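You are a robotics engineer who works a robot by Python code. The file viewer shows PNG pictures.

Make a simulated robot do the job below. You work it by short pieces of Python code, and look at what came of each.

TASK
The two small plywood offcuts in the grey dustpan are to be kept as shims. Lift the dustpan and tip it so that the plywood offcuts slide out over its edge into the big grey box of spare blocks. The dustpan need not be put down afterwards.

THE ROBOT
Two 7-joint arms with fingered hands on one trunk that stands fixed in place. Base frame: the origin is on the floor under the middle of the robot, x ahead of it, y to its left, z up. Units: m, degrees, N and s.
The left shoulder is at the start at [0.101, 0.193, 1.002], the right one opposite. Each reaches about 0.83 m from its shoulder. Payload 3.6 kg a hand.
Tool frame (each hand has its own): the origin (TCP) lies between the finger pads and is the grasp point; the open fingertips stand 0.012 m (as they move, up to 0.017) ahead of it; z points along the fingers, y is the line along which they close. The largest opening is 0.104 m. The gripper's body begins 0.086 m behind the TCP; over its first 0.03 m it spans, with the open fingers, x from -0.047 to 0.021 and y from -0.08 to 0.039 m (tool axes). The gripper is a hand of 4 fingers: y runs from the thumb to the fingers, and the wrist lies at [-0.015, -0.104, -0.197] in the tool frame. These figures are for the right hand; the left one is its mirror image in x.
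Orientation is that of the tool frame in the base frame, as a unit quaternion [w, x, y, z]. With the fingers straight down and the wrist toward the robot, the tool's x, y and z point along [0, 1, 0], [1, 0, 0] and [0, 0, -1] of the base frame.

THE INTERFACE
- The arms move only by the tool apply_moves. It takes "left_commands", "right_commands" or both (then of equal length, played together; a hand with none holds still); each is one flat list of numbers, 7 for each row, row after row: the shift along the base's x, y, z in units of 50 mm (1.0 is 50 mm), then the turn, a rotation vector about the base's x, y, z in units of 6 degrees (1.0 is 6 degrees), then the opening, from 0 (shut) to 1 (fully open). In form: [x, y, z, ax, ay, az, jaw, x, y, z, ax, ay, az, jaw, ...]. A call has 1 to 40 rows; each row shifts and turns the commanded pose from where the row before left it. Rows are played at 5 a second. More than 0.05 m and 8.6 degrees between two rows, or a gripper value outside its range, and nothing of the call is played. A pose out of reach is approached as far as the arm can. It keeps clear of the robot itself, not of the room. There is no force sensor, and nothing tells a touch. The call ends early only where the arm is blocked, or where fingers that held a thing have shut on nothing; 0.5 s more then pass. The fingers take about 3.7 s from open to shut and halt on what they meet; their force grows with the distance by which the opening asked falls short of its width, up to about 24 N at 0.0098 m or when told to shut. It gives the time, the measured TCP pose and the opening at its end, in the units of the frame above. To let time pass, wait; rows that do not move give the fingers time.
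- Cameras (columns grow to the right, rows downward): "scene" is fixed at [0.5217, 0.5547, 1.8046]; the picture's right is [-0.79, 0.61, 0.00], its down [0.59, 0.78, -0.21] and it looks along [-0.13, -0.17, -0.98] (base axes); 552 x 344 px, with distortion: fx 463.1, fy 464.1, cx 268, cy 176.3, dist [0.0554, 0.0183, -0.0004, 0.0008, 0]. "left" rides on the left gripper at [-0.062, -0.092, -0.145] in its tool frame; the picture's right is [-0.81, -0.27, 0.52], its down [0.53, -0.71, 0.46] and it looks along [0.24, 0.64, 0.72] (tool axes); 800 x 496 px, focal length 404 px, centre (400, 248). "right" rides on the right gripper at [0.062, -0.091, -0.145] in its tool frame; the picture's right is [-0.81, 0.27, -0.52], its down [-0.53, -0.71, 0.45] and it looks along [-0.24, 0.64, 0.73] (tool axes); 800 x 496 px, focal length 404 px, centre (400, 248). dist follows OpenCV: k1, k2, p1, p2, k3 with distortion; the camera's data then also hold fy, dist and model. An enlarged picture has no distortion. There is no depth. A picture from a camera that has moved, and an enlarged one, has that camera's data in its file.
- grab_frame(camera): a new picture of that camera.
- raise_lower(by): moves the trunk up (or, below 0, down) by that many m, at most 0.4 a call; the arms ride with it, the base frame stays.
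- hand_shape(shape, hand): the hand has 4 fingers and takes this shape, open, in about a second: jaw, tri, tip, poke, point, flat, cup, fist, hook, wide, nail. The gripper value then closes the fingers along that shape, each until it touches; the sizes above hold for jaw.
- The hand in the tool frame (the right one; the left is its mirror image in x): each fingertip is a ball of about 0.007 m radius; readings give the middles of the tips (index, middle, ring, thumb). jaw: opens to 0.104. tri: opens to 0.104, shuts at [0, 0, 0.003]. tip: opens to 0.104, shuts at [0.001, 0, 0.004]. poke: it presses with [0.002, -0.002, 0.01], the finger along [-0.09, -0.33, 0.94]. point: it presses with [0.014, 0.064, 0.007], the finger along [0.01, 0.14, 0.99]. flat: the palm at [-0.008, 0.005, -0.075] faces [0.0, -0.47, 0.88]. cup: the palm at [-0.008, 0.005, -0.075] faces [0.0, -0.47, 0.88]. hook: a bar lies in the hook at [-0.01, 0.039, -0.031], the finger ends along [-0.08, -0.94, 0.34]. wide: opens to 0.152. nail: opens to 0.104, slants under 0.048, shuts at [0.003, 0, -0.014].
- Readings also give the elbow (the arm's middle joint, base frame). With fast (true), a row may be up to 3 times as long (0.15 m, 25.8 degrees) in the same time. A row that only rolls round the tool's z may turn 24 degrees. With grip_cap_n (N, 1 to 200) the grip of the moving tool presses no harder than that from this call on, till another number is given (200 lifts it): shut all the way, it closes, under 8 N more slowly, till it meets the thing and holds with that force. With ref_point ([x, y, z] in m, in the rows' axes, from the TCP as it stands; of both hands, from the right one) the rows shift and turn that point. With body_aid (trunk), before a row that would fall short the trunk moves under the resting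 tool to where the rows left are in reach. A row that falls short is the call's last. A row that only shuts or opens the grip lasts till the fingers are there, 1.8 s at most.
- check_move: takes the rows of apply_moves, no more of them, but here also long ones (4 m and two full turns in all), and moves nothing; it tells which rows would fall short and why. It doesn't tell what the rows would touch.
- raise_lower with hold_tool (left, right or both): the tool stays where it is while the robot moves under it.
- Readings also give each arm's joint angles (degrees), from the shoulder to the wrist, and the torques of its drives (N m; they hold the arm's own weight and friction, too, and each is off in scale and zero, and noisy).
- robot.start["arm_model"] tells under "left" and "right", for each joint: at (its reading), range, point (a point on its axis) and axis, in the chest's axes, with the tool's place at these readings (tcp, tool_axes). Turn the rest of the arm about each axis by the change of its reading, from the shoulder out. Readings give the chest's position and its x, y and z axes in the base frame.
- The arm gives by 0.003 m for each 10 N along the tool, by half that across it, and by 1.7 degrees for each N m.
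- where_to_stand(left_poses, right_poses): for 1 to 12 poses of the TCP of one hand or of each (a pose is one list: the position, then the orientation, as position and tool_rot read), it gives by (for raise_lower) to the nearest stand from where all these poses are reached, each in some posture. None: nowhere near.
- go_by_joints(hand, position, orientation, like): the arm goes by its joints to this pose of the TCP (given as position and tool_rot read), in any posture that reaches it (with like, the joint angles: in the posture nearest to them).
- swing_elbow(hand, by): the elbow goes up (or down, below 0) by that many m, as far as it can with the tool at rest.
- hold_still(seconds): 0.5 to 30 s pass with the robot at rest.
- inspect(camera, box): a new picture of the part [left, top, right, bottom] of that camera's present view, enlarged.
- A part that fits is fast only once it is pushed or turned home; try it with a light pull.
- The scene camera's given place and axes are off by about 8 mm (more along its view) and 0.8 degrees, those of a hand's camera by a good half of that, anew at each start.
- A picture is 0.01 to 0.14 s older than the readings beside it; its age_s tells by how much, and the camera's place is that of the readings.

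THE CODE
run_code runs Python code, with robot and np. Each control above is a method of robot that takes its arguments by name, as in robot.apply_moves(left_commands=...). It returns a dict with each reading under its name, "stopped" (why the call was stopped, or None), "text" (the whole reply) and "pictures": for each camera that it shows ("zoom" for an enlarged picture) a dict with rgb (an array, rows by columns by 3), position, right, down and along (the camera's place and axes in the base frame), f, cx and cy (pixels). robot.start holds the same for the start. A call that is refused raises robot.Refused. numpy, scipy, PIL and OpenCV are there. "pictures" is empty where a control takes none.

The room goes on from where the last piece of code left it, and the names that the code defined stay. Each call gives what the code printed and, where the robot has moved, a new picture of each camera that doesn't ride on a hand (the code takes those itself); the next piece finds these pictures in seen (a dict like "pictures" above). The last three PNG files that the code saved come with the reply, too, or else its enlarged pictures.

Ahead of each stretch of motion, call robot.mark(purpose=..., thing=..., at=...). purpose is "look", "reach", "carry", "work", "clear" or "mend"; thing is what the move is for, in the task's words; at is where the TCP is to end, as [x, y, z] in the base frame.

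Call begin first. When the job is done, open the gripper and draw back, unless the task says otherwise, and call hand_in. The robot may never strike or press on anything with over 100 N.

Request:
begin()

```text
The code runs in /workdir/runs/start0.
clock: 0.0
left_position: [0.364, 0.455, 1.0781]
left_tool_rot: [0.001, 0.708, 0.707, 0.0]
left_grip_width: 0.1037
left_shape: jaw
left_fingertips: [[-0.0056, 0.0584, 0.0027], [0.0112, 0.0591, 0.0036], [0.0285, 0.0602, 0.0006], [-0.0006, -0.0592, 0.0026]]
left_joint angles: [34.9, 89.9, 62.9, 102.9, 95.3, -112.4, 13.9]
left_joint torques: [3.57, 14.0, 4.99, 0.43, -0.27, 0.49, 0.08]
left_elbow: [0.1152, 0.5063, 1.0288]
right_position: [0.5429, 0.0463, 1.039]
right_tool_rot: [0.001, 0.707, 0.708, 0.0]
right_grip_width: 0.1035
right_shape: jaw
right_fingertips: [[0.006, 0.0579, 0.0034], [-0.0107, 0.0583, 0.004], [-0.028, 0.059, 0.0003], [0.0002, -0.0592, 0.0015]]
right_joint angles: [147.4, 11.6, -70.3, 89.6, -107.9, 105.2, -107.5]
right_joint torques: [10.76, 1.32, 5.48, -2.19, -0.46, -0.13, 0.11]
right_elbow: [0.3898, -0.2268, 1.1151]
trunk travel left (down, up): [-0.23, 0.306]
chest position: [0.0842, -0.0005, 1.0137]
chest axes: [[0.7901, 0.0003, -0.613], [-0.0004, 1.0, 0.0], [0.613, 0.0002, 0.7901]]
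at 0 s; pictures: scene
```

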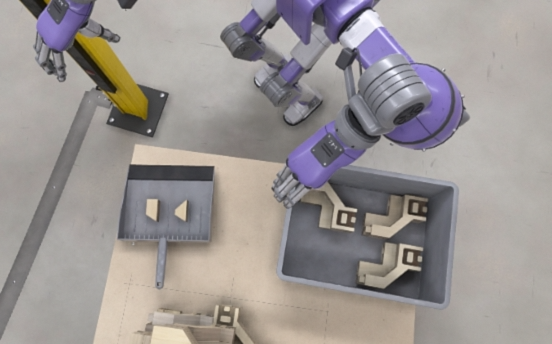

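```python
from PIL import Image
import json
s=robot.start
print({k:v for k,v in s.items() if k not in('pictures','text')})
p=s['pictures']['scene']
print({k:v for k,v in p.items() if k!='rgb'})
Image.fromarray(p['rgb']).resize((1656,1032),Image.LANCZOS).save('scene.png')
z1=robot.inspect(camera='scene',box=[100,150,240,300])
print(z1['text'])
print({k:v for k,v in z1['pictures']['zoom'].items() if k!='rgb'}, z1['pictures']['zoom']['rgb'].shape)
Image.fromarray(z1['pictures']['zoom']['rgb']).save('z1.png')
```

```text
{'stopped': None, 'clock': 0.0, 'left_position': [0.364, 0.455, 1.0781], 'left_tool_rot': [0.001, 0.708, 0.707, 0.0], 'left_grip_width': 0.1037, 'left_shape': 'jaw', 'left_fingertips': [[-0.0056, 0.0584, 0.0027], [0.0112, 0.0591, 0.0036], [0.0285, 0.0602, 0.0006], [-0.0006, -0.0592, 0.0026]], 'left_joint angles': [34.9, 89.9, 62.9, 102.9, 95.3, -112.4, 13.9], 'left_joint torques': [3.57, 14.0, 4.99, 0.43, -0.27, 0.49, 0.08], 'left_elbow': [0.1152, 0.5063, 1.0288], 'right_position': [0.5429, 0.0463, 1.039], 'right_tool_rot': [0.001, 0.707, 0.708, 0.0], 'right_grip_width': 0.1035, 'right_shape': 'jaw', 'right_fingertips': [[0.006, 0.0579, 0.0034], [-0.0107, 0.0583, 0.004], [-0.028, 0.059, 0.0003], [0.0002, -0.0592, 0.0015]], 'right_joint angles': [147.4, 11.6, -70.3, 89.6, -107.9, 105.2, -107.5], 'right_joint torques': [10.76, 1.32, 5.48, -2.19, -0.46, -0.13, 0.11], 'right_elbow': [0.3898, -0.2268, 1.1151], 'trunk travel left (down, up)': [-0.23, 0.306], 'chest position': [0.0842, -0.0005, 1.0137], 'chest axes': [[0.7901, 0.0003, -0.613], [-0.0004, 1.0, 0.0], [0.613, 0.0002, 0.7901]], 'arm_model': {'left': {'at': [34.87, 89.89, 62.91, 102.9, 95.31, -112.38, 13.87], 'range': [[-66.0, 170.0], [-23.0, 147.0], [-147.0, 147.0], [2.0, 144.0], [-164.0, 164.0], [-115.0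, 115.0], [-172.0, 172.0]], 'point': [[0.02, 0.1246, 0.0], [0.02, 0.1926, 0.0], [0.0201, 0.2862, -0.0001], [0.0164, 0.5047, 0.0284], [0.0034, 0.5127, 0.1238], [-0.0225, 0.4693, 0.313], [0.0305, 0.4693, 0.2986]], 'axis': [[0.0, -1.0, 0.0], [0.8204, 0.0, 0.5717], [-0.0011, -1.0, 0.0016], [0.9908, -0.0009, 0.1354], [0.1322, 0.2216, -0.9661], [-0.0627, -0.9709, -0.2313], [-0.9651, 0.0, 0.2619]], 'slides': [False, False, False, False, False, False, False], 'tcp': [0.1809, 0.4543, 0.2213], 'tool_axes': [[-0.0001, 1.0, -0.0001], [0.79, 0.0002, 0.6131], [0.6131, -0.0001, -0.79]]}, 'right': {'at': [147.37, 11.63, -70.27, 89.6, -107.89, 105.23, -107.46], 'range': [[-66.0, 170.0], [-23.0, 147.0], [-147.0, 147.0], [2.0, 144.0], [-164.0, 164.0], [-115.0, 115.0], [-172.0, 172.0]], 'point': [[0.02, -0.1246, 0.0], [0.02, -0.1926, 0.0], [0.0694, -0.2115, 0.0772], [0.1795, -0.2286, 0.2673], [0.1785, -0.1499, 0.3233], [0.1436, 0.0304, 0.3914], [0.1967, 0.0304, 0.3771]], 'axis': [[0.0, -1.0, 0.0], [0.8421, 0.0, -0.5393], [0.5282, -0.2016, 0.8248], [-0.8294, -0.3307, 0.4503], [-0.1783, 0.9205, 0.3476], [-0.2491, 0.2996, -0.921], [0.9653, 0.0002, -0.261]], 'slides': [False, False, False, False, False, False, False], 'tcp': [0.3471, 0.0454, 0.2998], 'tool_axes': [[-0.0003, 1.0, -0.0005], [0.7894, 0.0005, 0.6138], [0.6138, -0.0002, -0.7894]]}}}
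{'position': array([0.5217, 0.5547, 1.8046]), 'right': array([-0.7936,  0.6084,  0.    ]), 'down': array([ 0.5947,  0.7757, -0.2114]), 'along': array([-0.1286, -0.1678, -0.9774]), 'f': 463.1, 'cx': 268.0, 'cy': 176.3, 'fy': 464.1, 'dist': array([ 0.0554,  0.0183, -0.0004,  0.0008,  0.    ]), 'model': 'radial', 'age_s': 0.093}
2.32 times; it has an f, cx and cy of its own
{'position': array([0.5217, 0.5547, 1.8046]), 'right': array([-0.7936,  0.6084,  0.    ]), 'down': array([ 0.5947,  0.7757, -0.2114]), 'along': array([-0.1286, -0.1678, -0.9774]), 'f': 1076.1, 'cx': 502.2, 'cy': 60.8, 'age_s': 0.093} (347, 552, 3)
at 0 s; pictures: scene.png, z1.png
```

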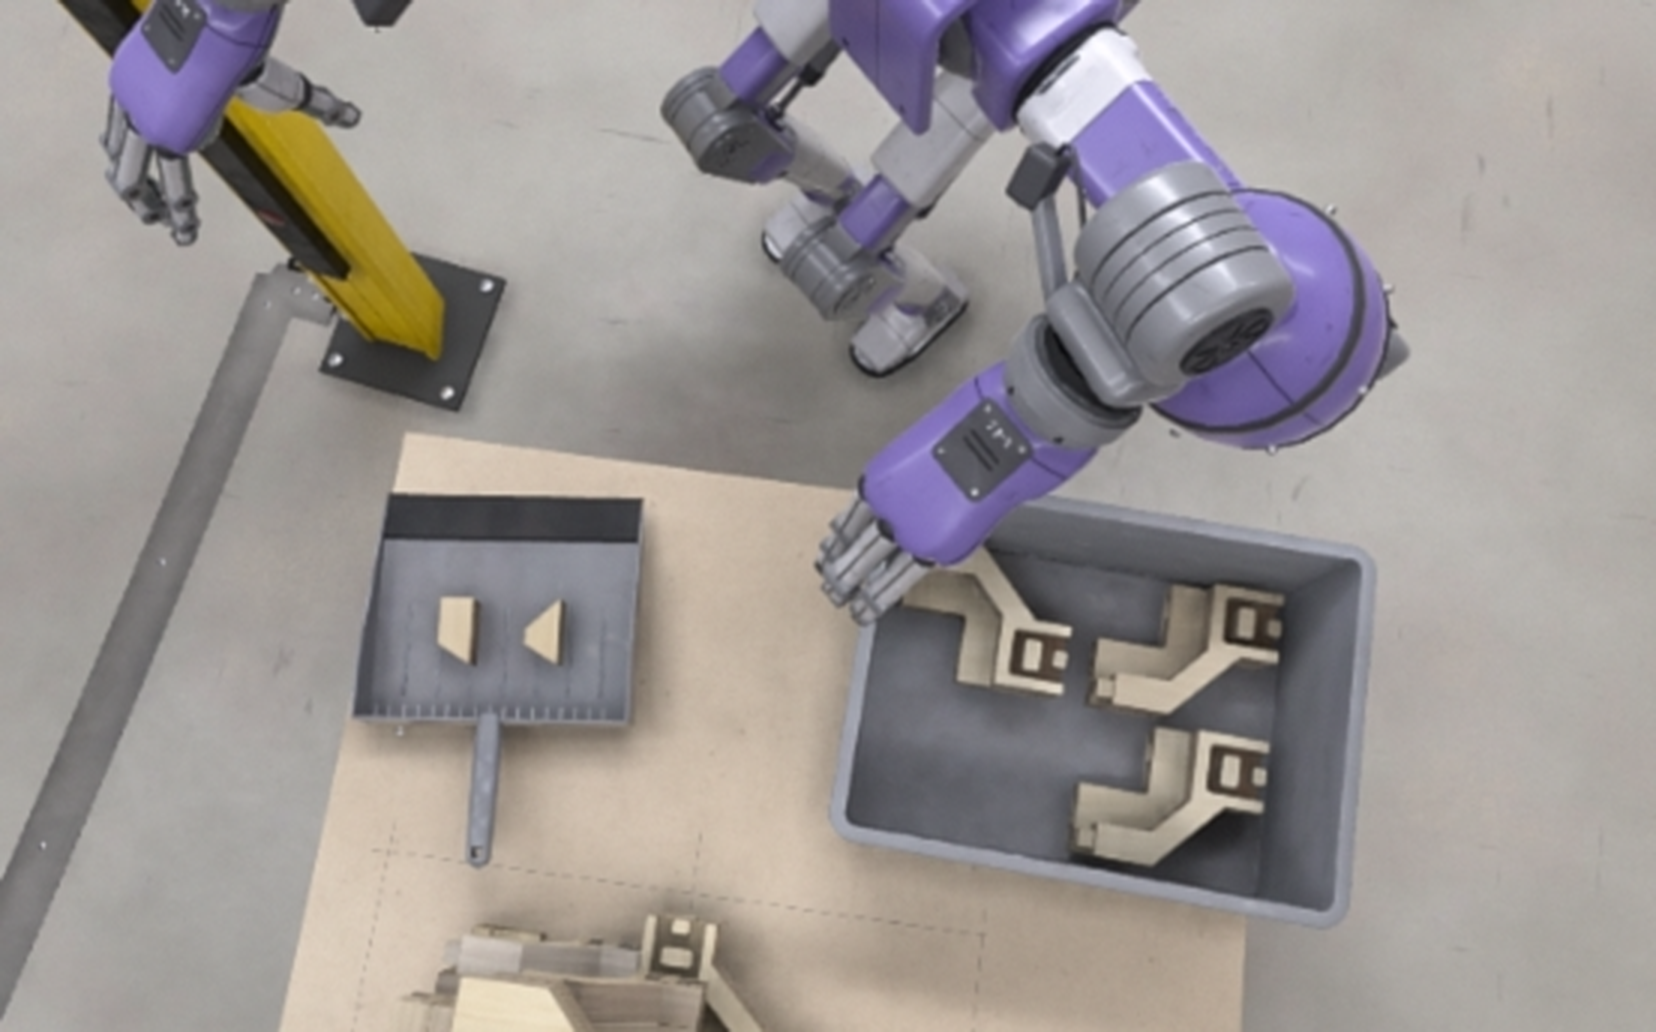

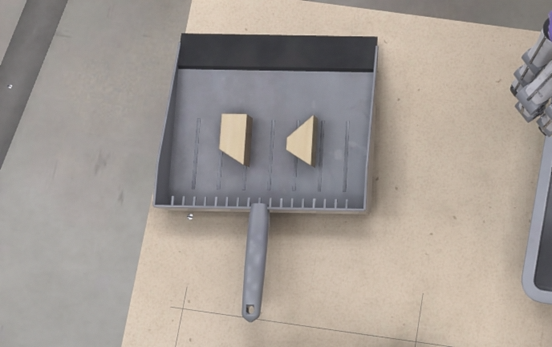

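```python
L0=robot.grab_frame(camera='left')['pictures']['left']
R0=robot.grab_frame(camera='right')['pictures']['right']
S0=robot.grab_frame(camera='scene')['pictures']['scene']
for n,p in(('L0',L0),('R0',R0)):
    print({k:v for k,v in p.items() if k!='rgb'})
    Image.fromarray(p['rgb']).resize((1600,992),Image.LANCZOS).save(n+'.png')
```

```text
{'position': array([0.2714, 0.3927, 1.2235]), 'right': array([-0.2748, -0.8107, -0.5171]), 'down': array([-0.7137,  0.5324, -0.4553]), 'along': array([ 0.6443,  0.2439, -0.7248]), 'f': 403.8, 'cx': 400.0, 'cy': 248.0, 'age_s': 0.042}
{'position': array([0.452 , 0.1086, 1.1826]), 'right': array([ 0.2741, -0.8101,  0.5183]), 'down': array([-0.7121, -0.5332, -0.4567]), 'along': array([ 0.6463, -0.2439, -0.7231]), 'f': 403.8, 'cx': 400.0, 'cy': 248.0, 'age_s': 0.044}
at 0 s; pictures: L0.png, R0.png
```

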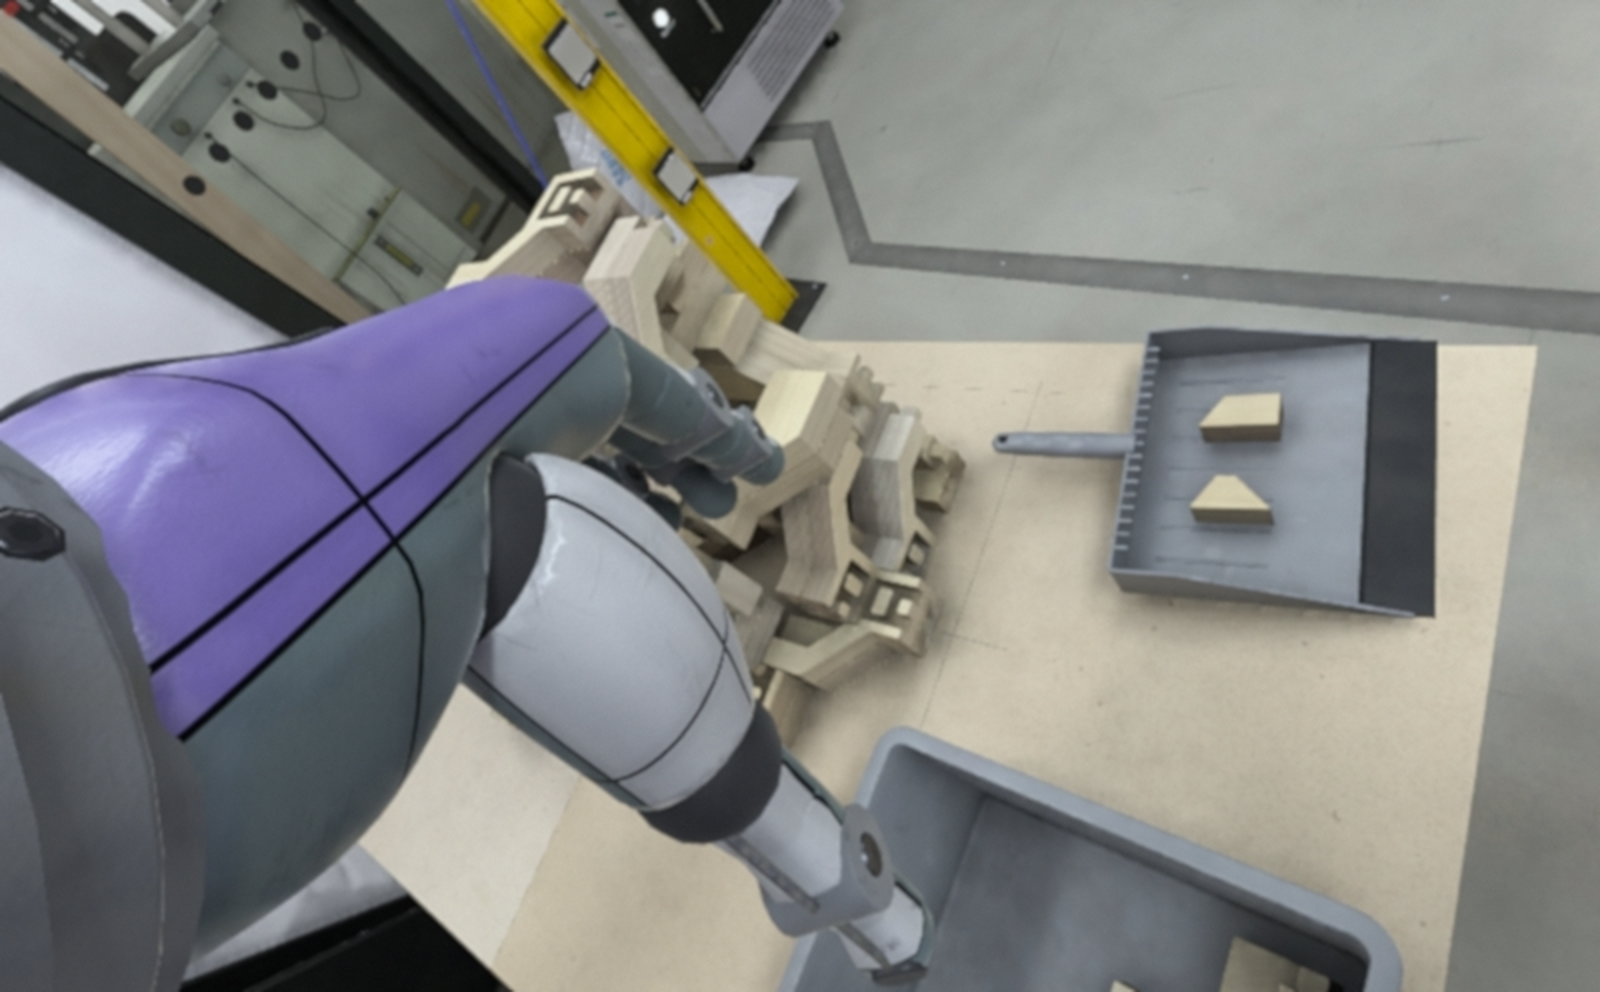

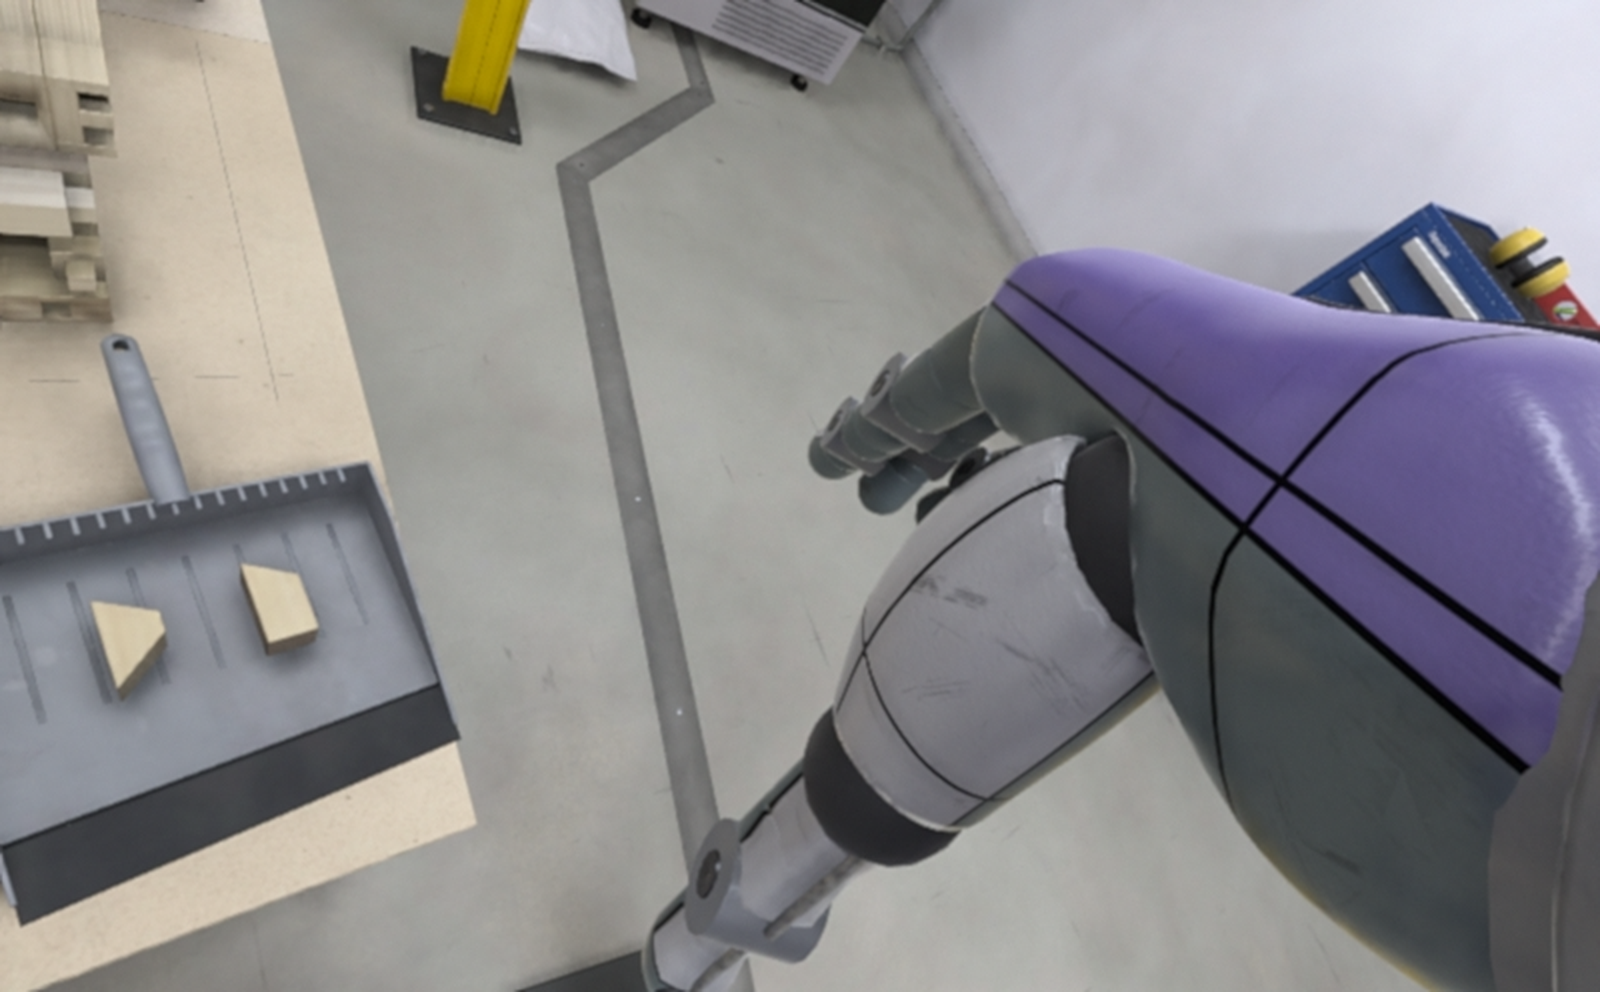

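```python
import cv2
from PIL import ImageDraw
def zoom(cam,box,name,scale=2):
    z=robot.inspect(camera=cam,box=box)['pictures']['zoom']
    im=Image.fromarray(z['rgb']); im=im.resize((im.width*scale,im.height*scale),Image.LANCZOS)
    im.save(name+'.png'); z=dict(z); z['scale']=scale
    print(name,z['rgb'].shape,z['f'],z['cx'],z['cy'])
    return z
ZL=zoom('left',[480,150,740,320],'ZL')
ZR=zoom('right',[0,150,260,470],'ZR')
ZS=zoom('scene',[105,155,225,295],'ZS',3)
```

```text
ZL (496, 800, 3) 1178.1 -212.7 285.9
ZR (496, 800, 3) 625.9 620.0 151.9
ZS (347, 552, 3) 1152.6 530.8 52.9
at 0 s; pictures: ZL.png, ZR.png, ZS.png
```

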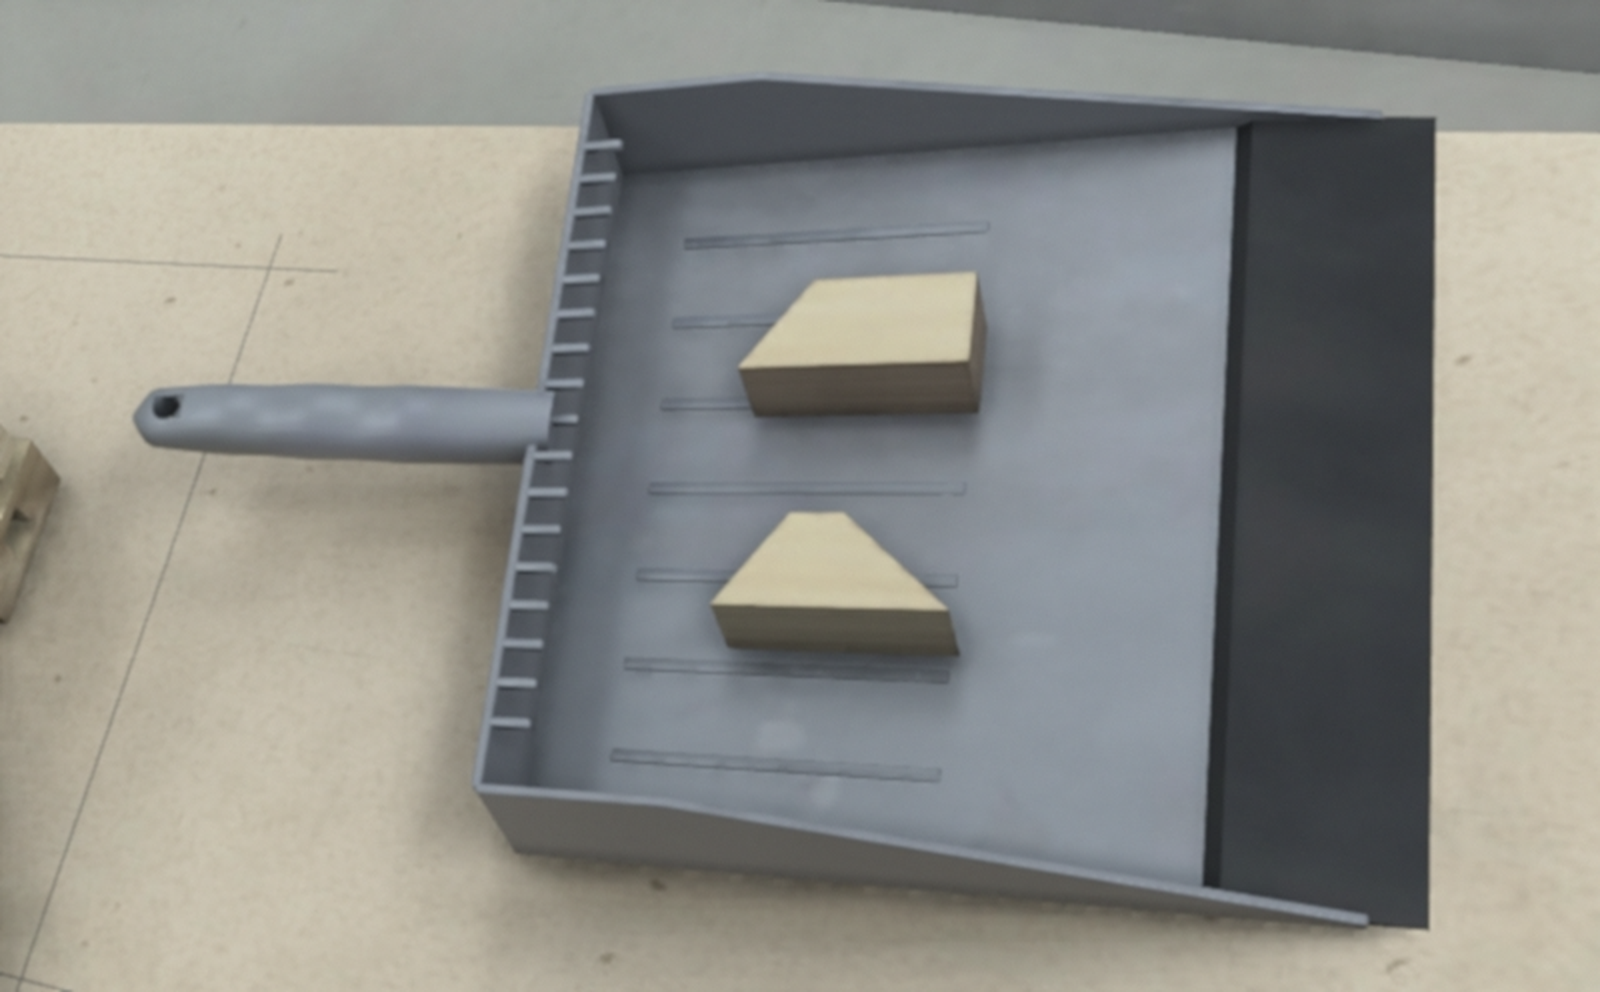

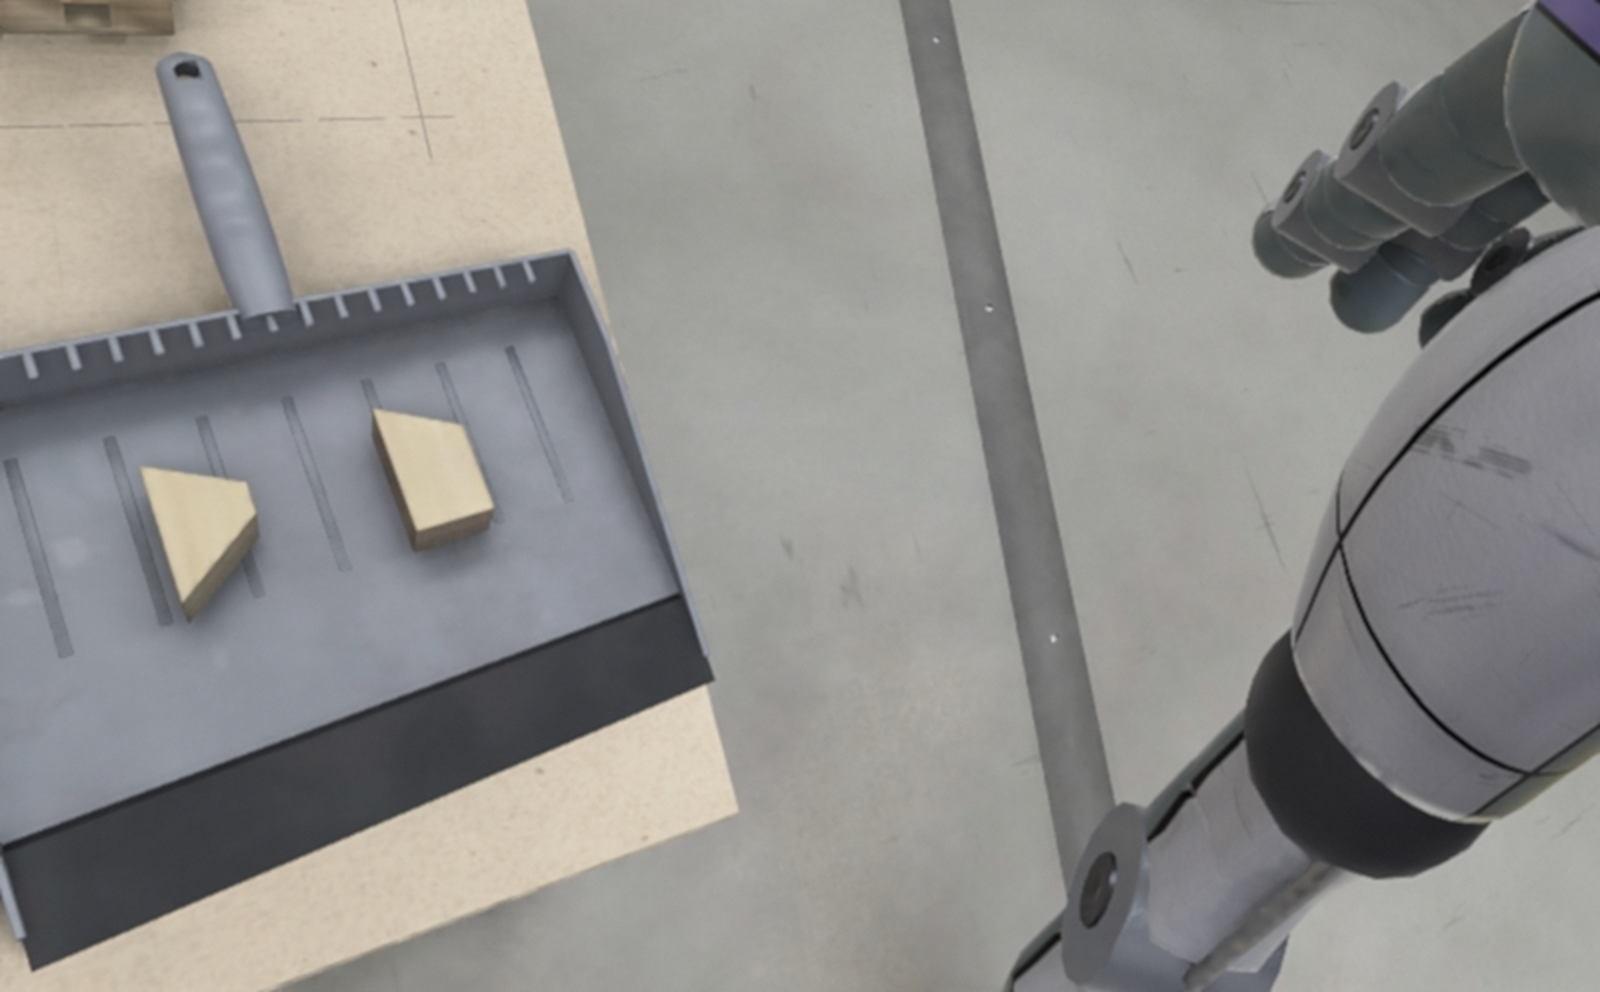

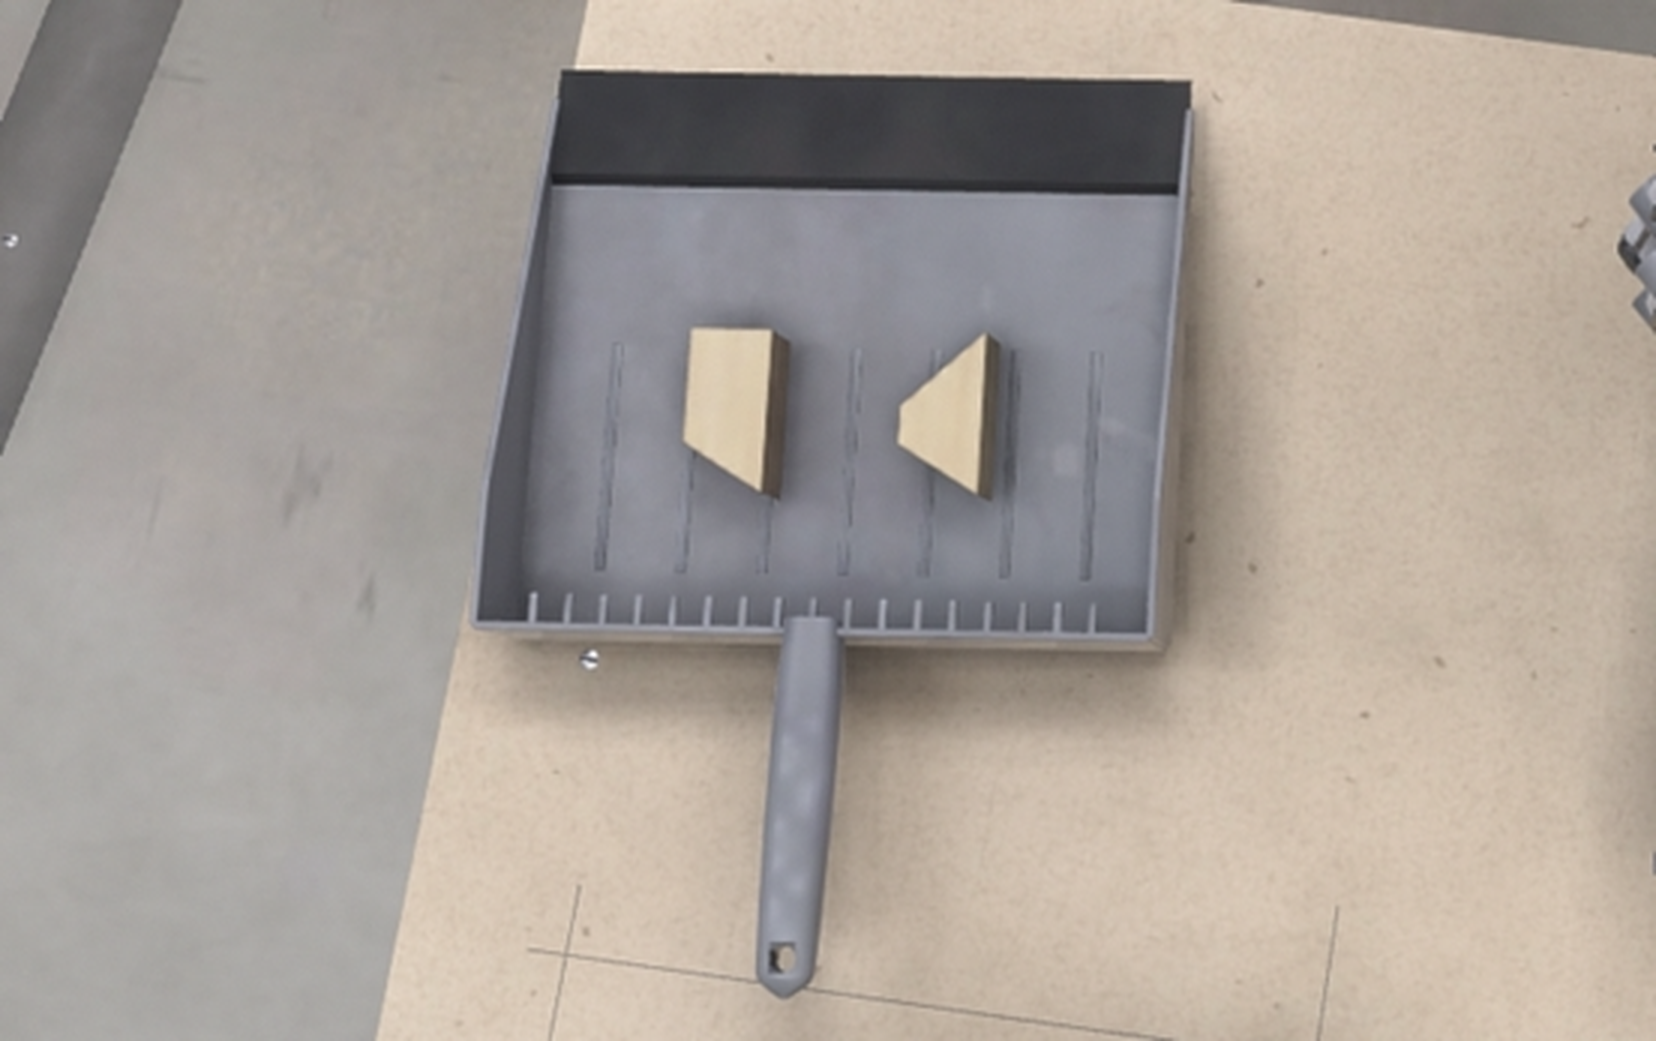

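```python
np.set_printoptions(precision=4,suppress=True,linewidth=150)
def ray(p,u,v,scale=None):
    sc=scale or p.get('scale',1)
    u=(u+0.5)/sc-0.5; v=(v+0.5)/sc-0.5
    x=(u-p['cx'])/p['f']; y=(v-p['cy'])/p.get('fy',p['f'])
    if 'dist' in p and p['dist'] is not None:
        K=np.array([[p['f'],0,p['cx']],[0,p['fy'],p['cy']],[0,0,1]])
        x,y=cv2.undistortPoints(np.array([[[u,v]]],float),K,np.array(p['dist']))[0,0]
    d=np.array(p['right'])*x+np.array(p['down'])*y+np.array(p['along'])
    return np.array(p['position']),d/np.linalg.norm(d)
def tri(*rs):
    A=np.zeros((3,3));b=np.zeros(3)
    for o,d in rs:
        M=np.eye(3)-np.outer(d,d);A+=M;b+=M@o
    X=np.linalg.solve(A,b)
    return X,[round(float(np.linalg.norm(np.cross(X-o,d))),4) for o,d in rs]
def onz(r,z):
    o,d=r; return o+d*(z-o[2])/d[2]
def proj(p,X,scale=None):
    sc=scale or p.get('scale',1)
    d=np.array(X)-p['position']; z=d@p['along']
    x=d@p['right']/z;y=d@p['down']/z
    if 'dist' in p and p['dist'] is not None:
        k1,k2,p1,p2,k3=p['dist'];r2=x*x+y*y;f=1+k1*r2+k2*r2*r2
        x,y=x*f+2*p1*x*y+p2*(r2+2*x*x),y*f+p1*(r2+2*y*y)+2*p2*x*y
    return np.array([(x*p['f']+p['cx']+.5)*sc-.5,(y*p.get('fy',p['f'])+p['cy']+.5)*sc-.5])
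F={ 'hole':((166,404),(187,69),(782,957)),
 'lipA':((1436,118),(714,681),(562,70)),
 'lipB':((1428,928),(32,971),(1191,81)),
 'backA':((590,93),(571,251),(473,627)),
 'backB':((477,790),None,(1152,637)),
 'hroot':((552,412),(268,313),(811,617)),
 'o1a':((740,368),(374,408),(761,493)),
 'o1b':((968,360),(417,531),(773,330)),
 'o1c':((976,271),(493,508),(692,328)),
 'o1d':((815,281),(461,425),(684,440)),
 'o2a':((711,603),(141,466),(977,496)),
 'o2b':((948,609),(182,602),(987,334)),
 'cross':((270,268),(421,117),(567,955)),
 'stepA':((1238,127),(680,595),(552,184)),
 'backBbot':((516,852),None,(1164,651)),
}
P={}
for k,(a,b,c) in F.items():
    rs=[ray(z,*q) for z,q in((ZL,a),(ZR,b),(ZS,c)) if q]
    X,e=tri(*rs);P[k]=X
    print(k,X,e, tri(rs[0],rs[1])[0] if len(rs)==3 else '')
ZB=zoom('scene',[265,155,475,320],'ZB',3)
ZLB=zoom('left',[380,330,740,496],'ZLB',2)
ZLP=zoom('left',[260,70,540,380],'ZLP',2)
```

```text
hole [0.7493 0.3983 0.5996] [0.0042, 0.0023, 0.002] [0.7441 0.3955 0.607 ]
lipA [0.6412 0.0703 0.5395] [0.0038, 0.0005, 0.0036] [0.6374 0.0707 0.548 ]
lipB [0.4545 0.2187 0.5413] [0.0041, 0.0017, 0.0039] [0.4521 0.2176 0.5504]
backA [0.7745 0.2366 0.5843] [0.0039, 0.0014, 0.0026] [0.7693 0.2354 0.5919]
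backB [0.5893 0.3833 0.5737] [0.0023, 0.0023] 
hroot [0.6769 0.3071 0.5897] [0.0043, 0.0019, 0.0028] [0.6718 0.305  0.5985]
o1a [0.6687 0.2559 0.5707] [0.0044, 0.0017, 0.0028] [0.6642 0.2544 0.5791]
o1b [0.6316 0.21   0.5721] [0.0039, 0.001, 0.003] [0.6278 0.209  0.5802]
o1c [0.6543 0.1919 0.5728] [0.0038, 0.001, 0.0029] [0.6502 0.1912 0.5809]
o1d [0.6795 0.2242 0.5725] [0.0038, 0.0014, 0.0025] [0.6753 0.2233 0.5802]
o2a [0.6074 0.3038 0.571 ] [0.0045, 0.0019, 0.0032] [0.6029 0.3016 0.5805]
o2b [0.5705 0.2582 0.5723] [0.0043, 0.0016, 0.0034] [0.5667 0.2565 0.5816]
cross [0.8213 0.3431 0.5398] [0.0044, 0.0023, 0.0022] [0.8151 0.3408 0.5483]
stepA [0.6687 0.1054 0.5419] [0.0037, 0.0005, 0.0035] [0.6648 0.1053 0.5501]
backBbot [0.5917 0.3829 0.5203] [0.0022, 0.0022] 
ZB (347, 552, 3) 979.2 63.0 44.8
ZLB (496, 800, 3) 897.3 44.4 -55.1
ZLP (496, 800, 3) 646.1 400.0 284.8
at 0 s; pictures: ZB.png, ZLB.png, ZLP.png
```

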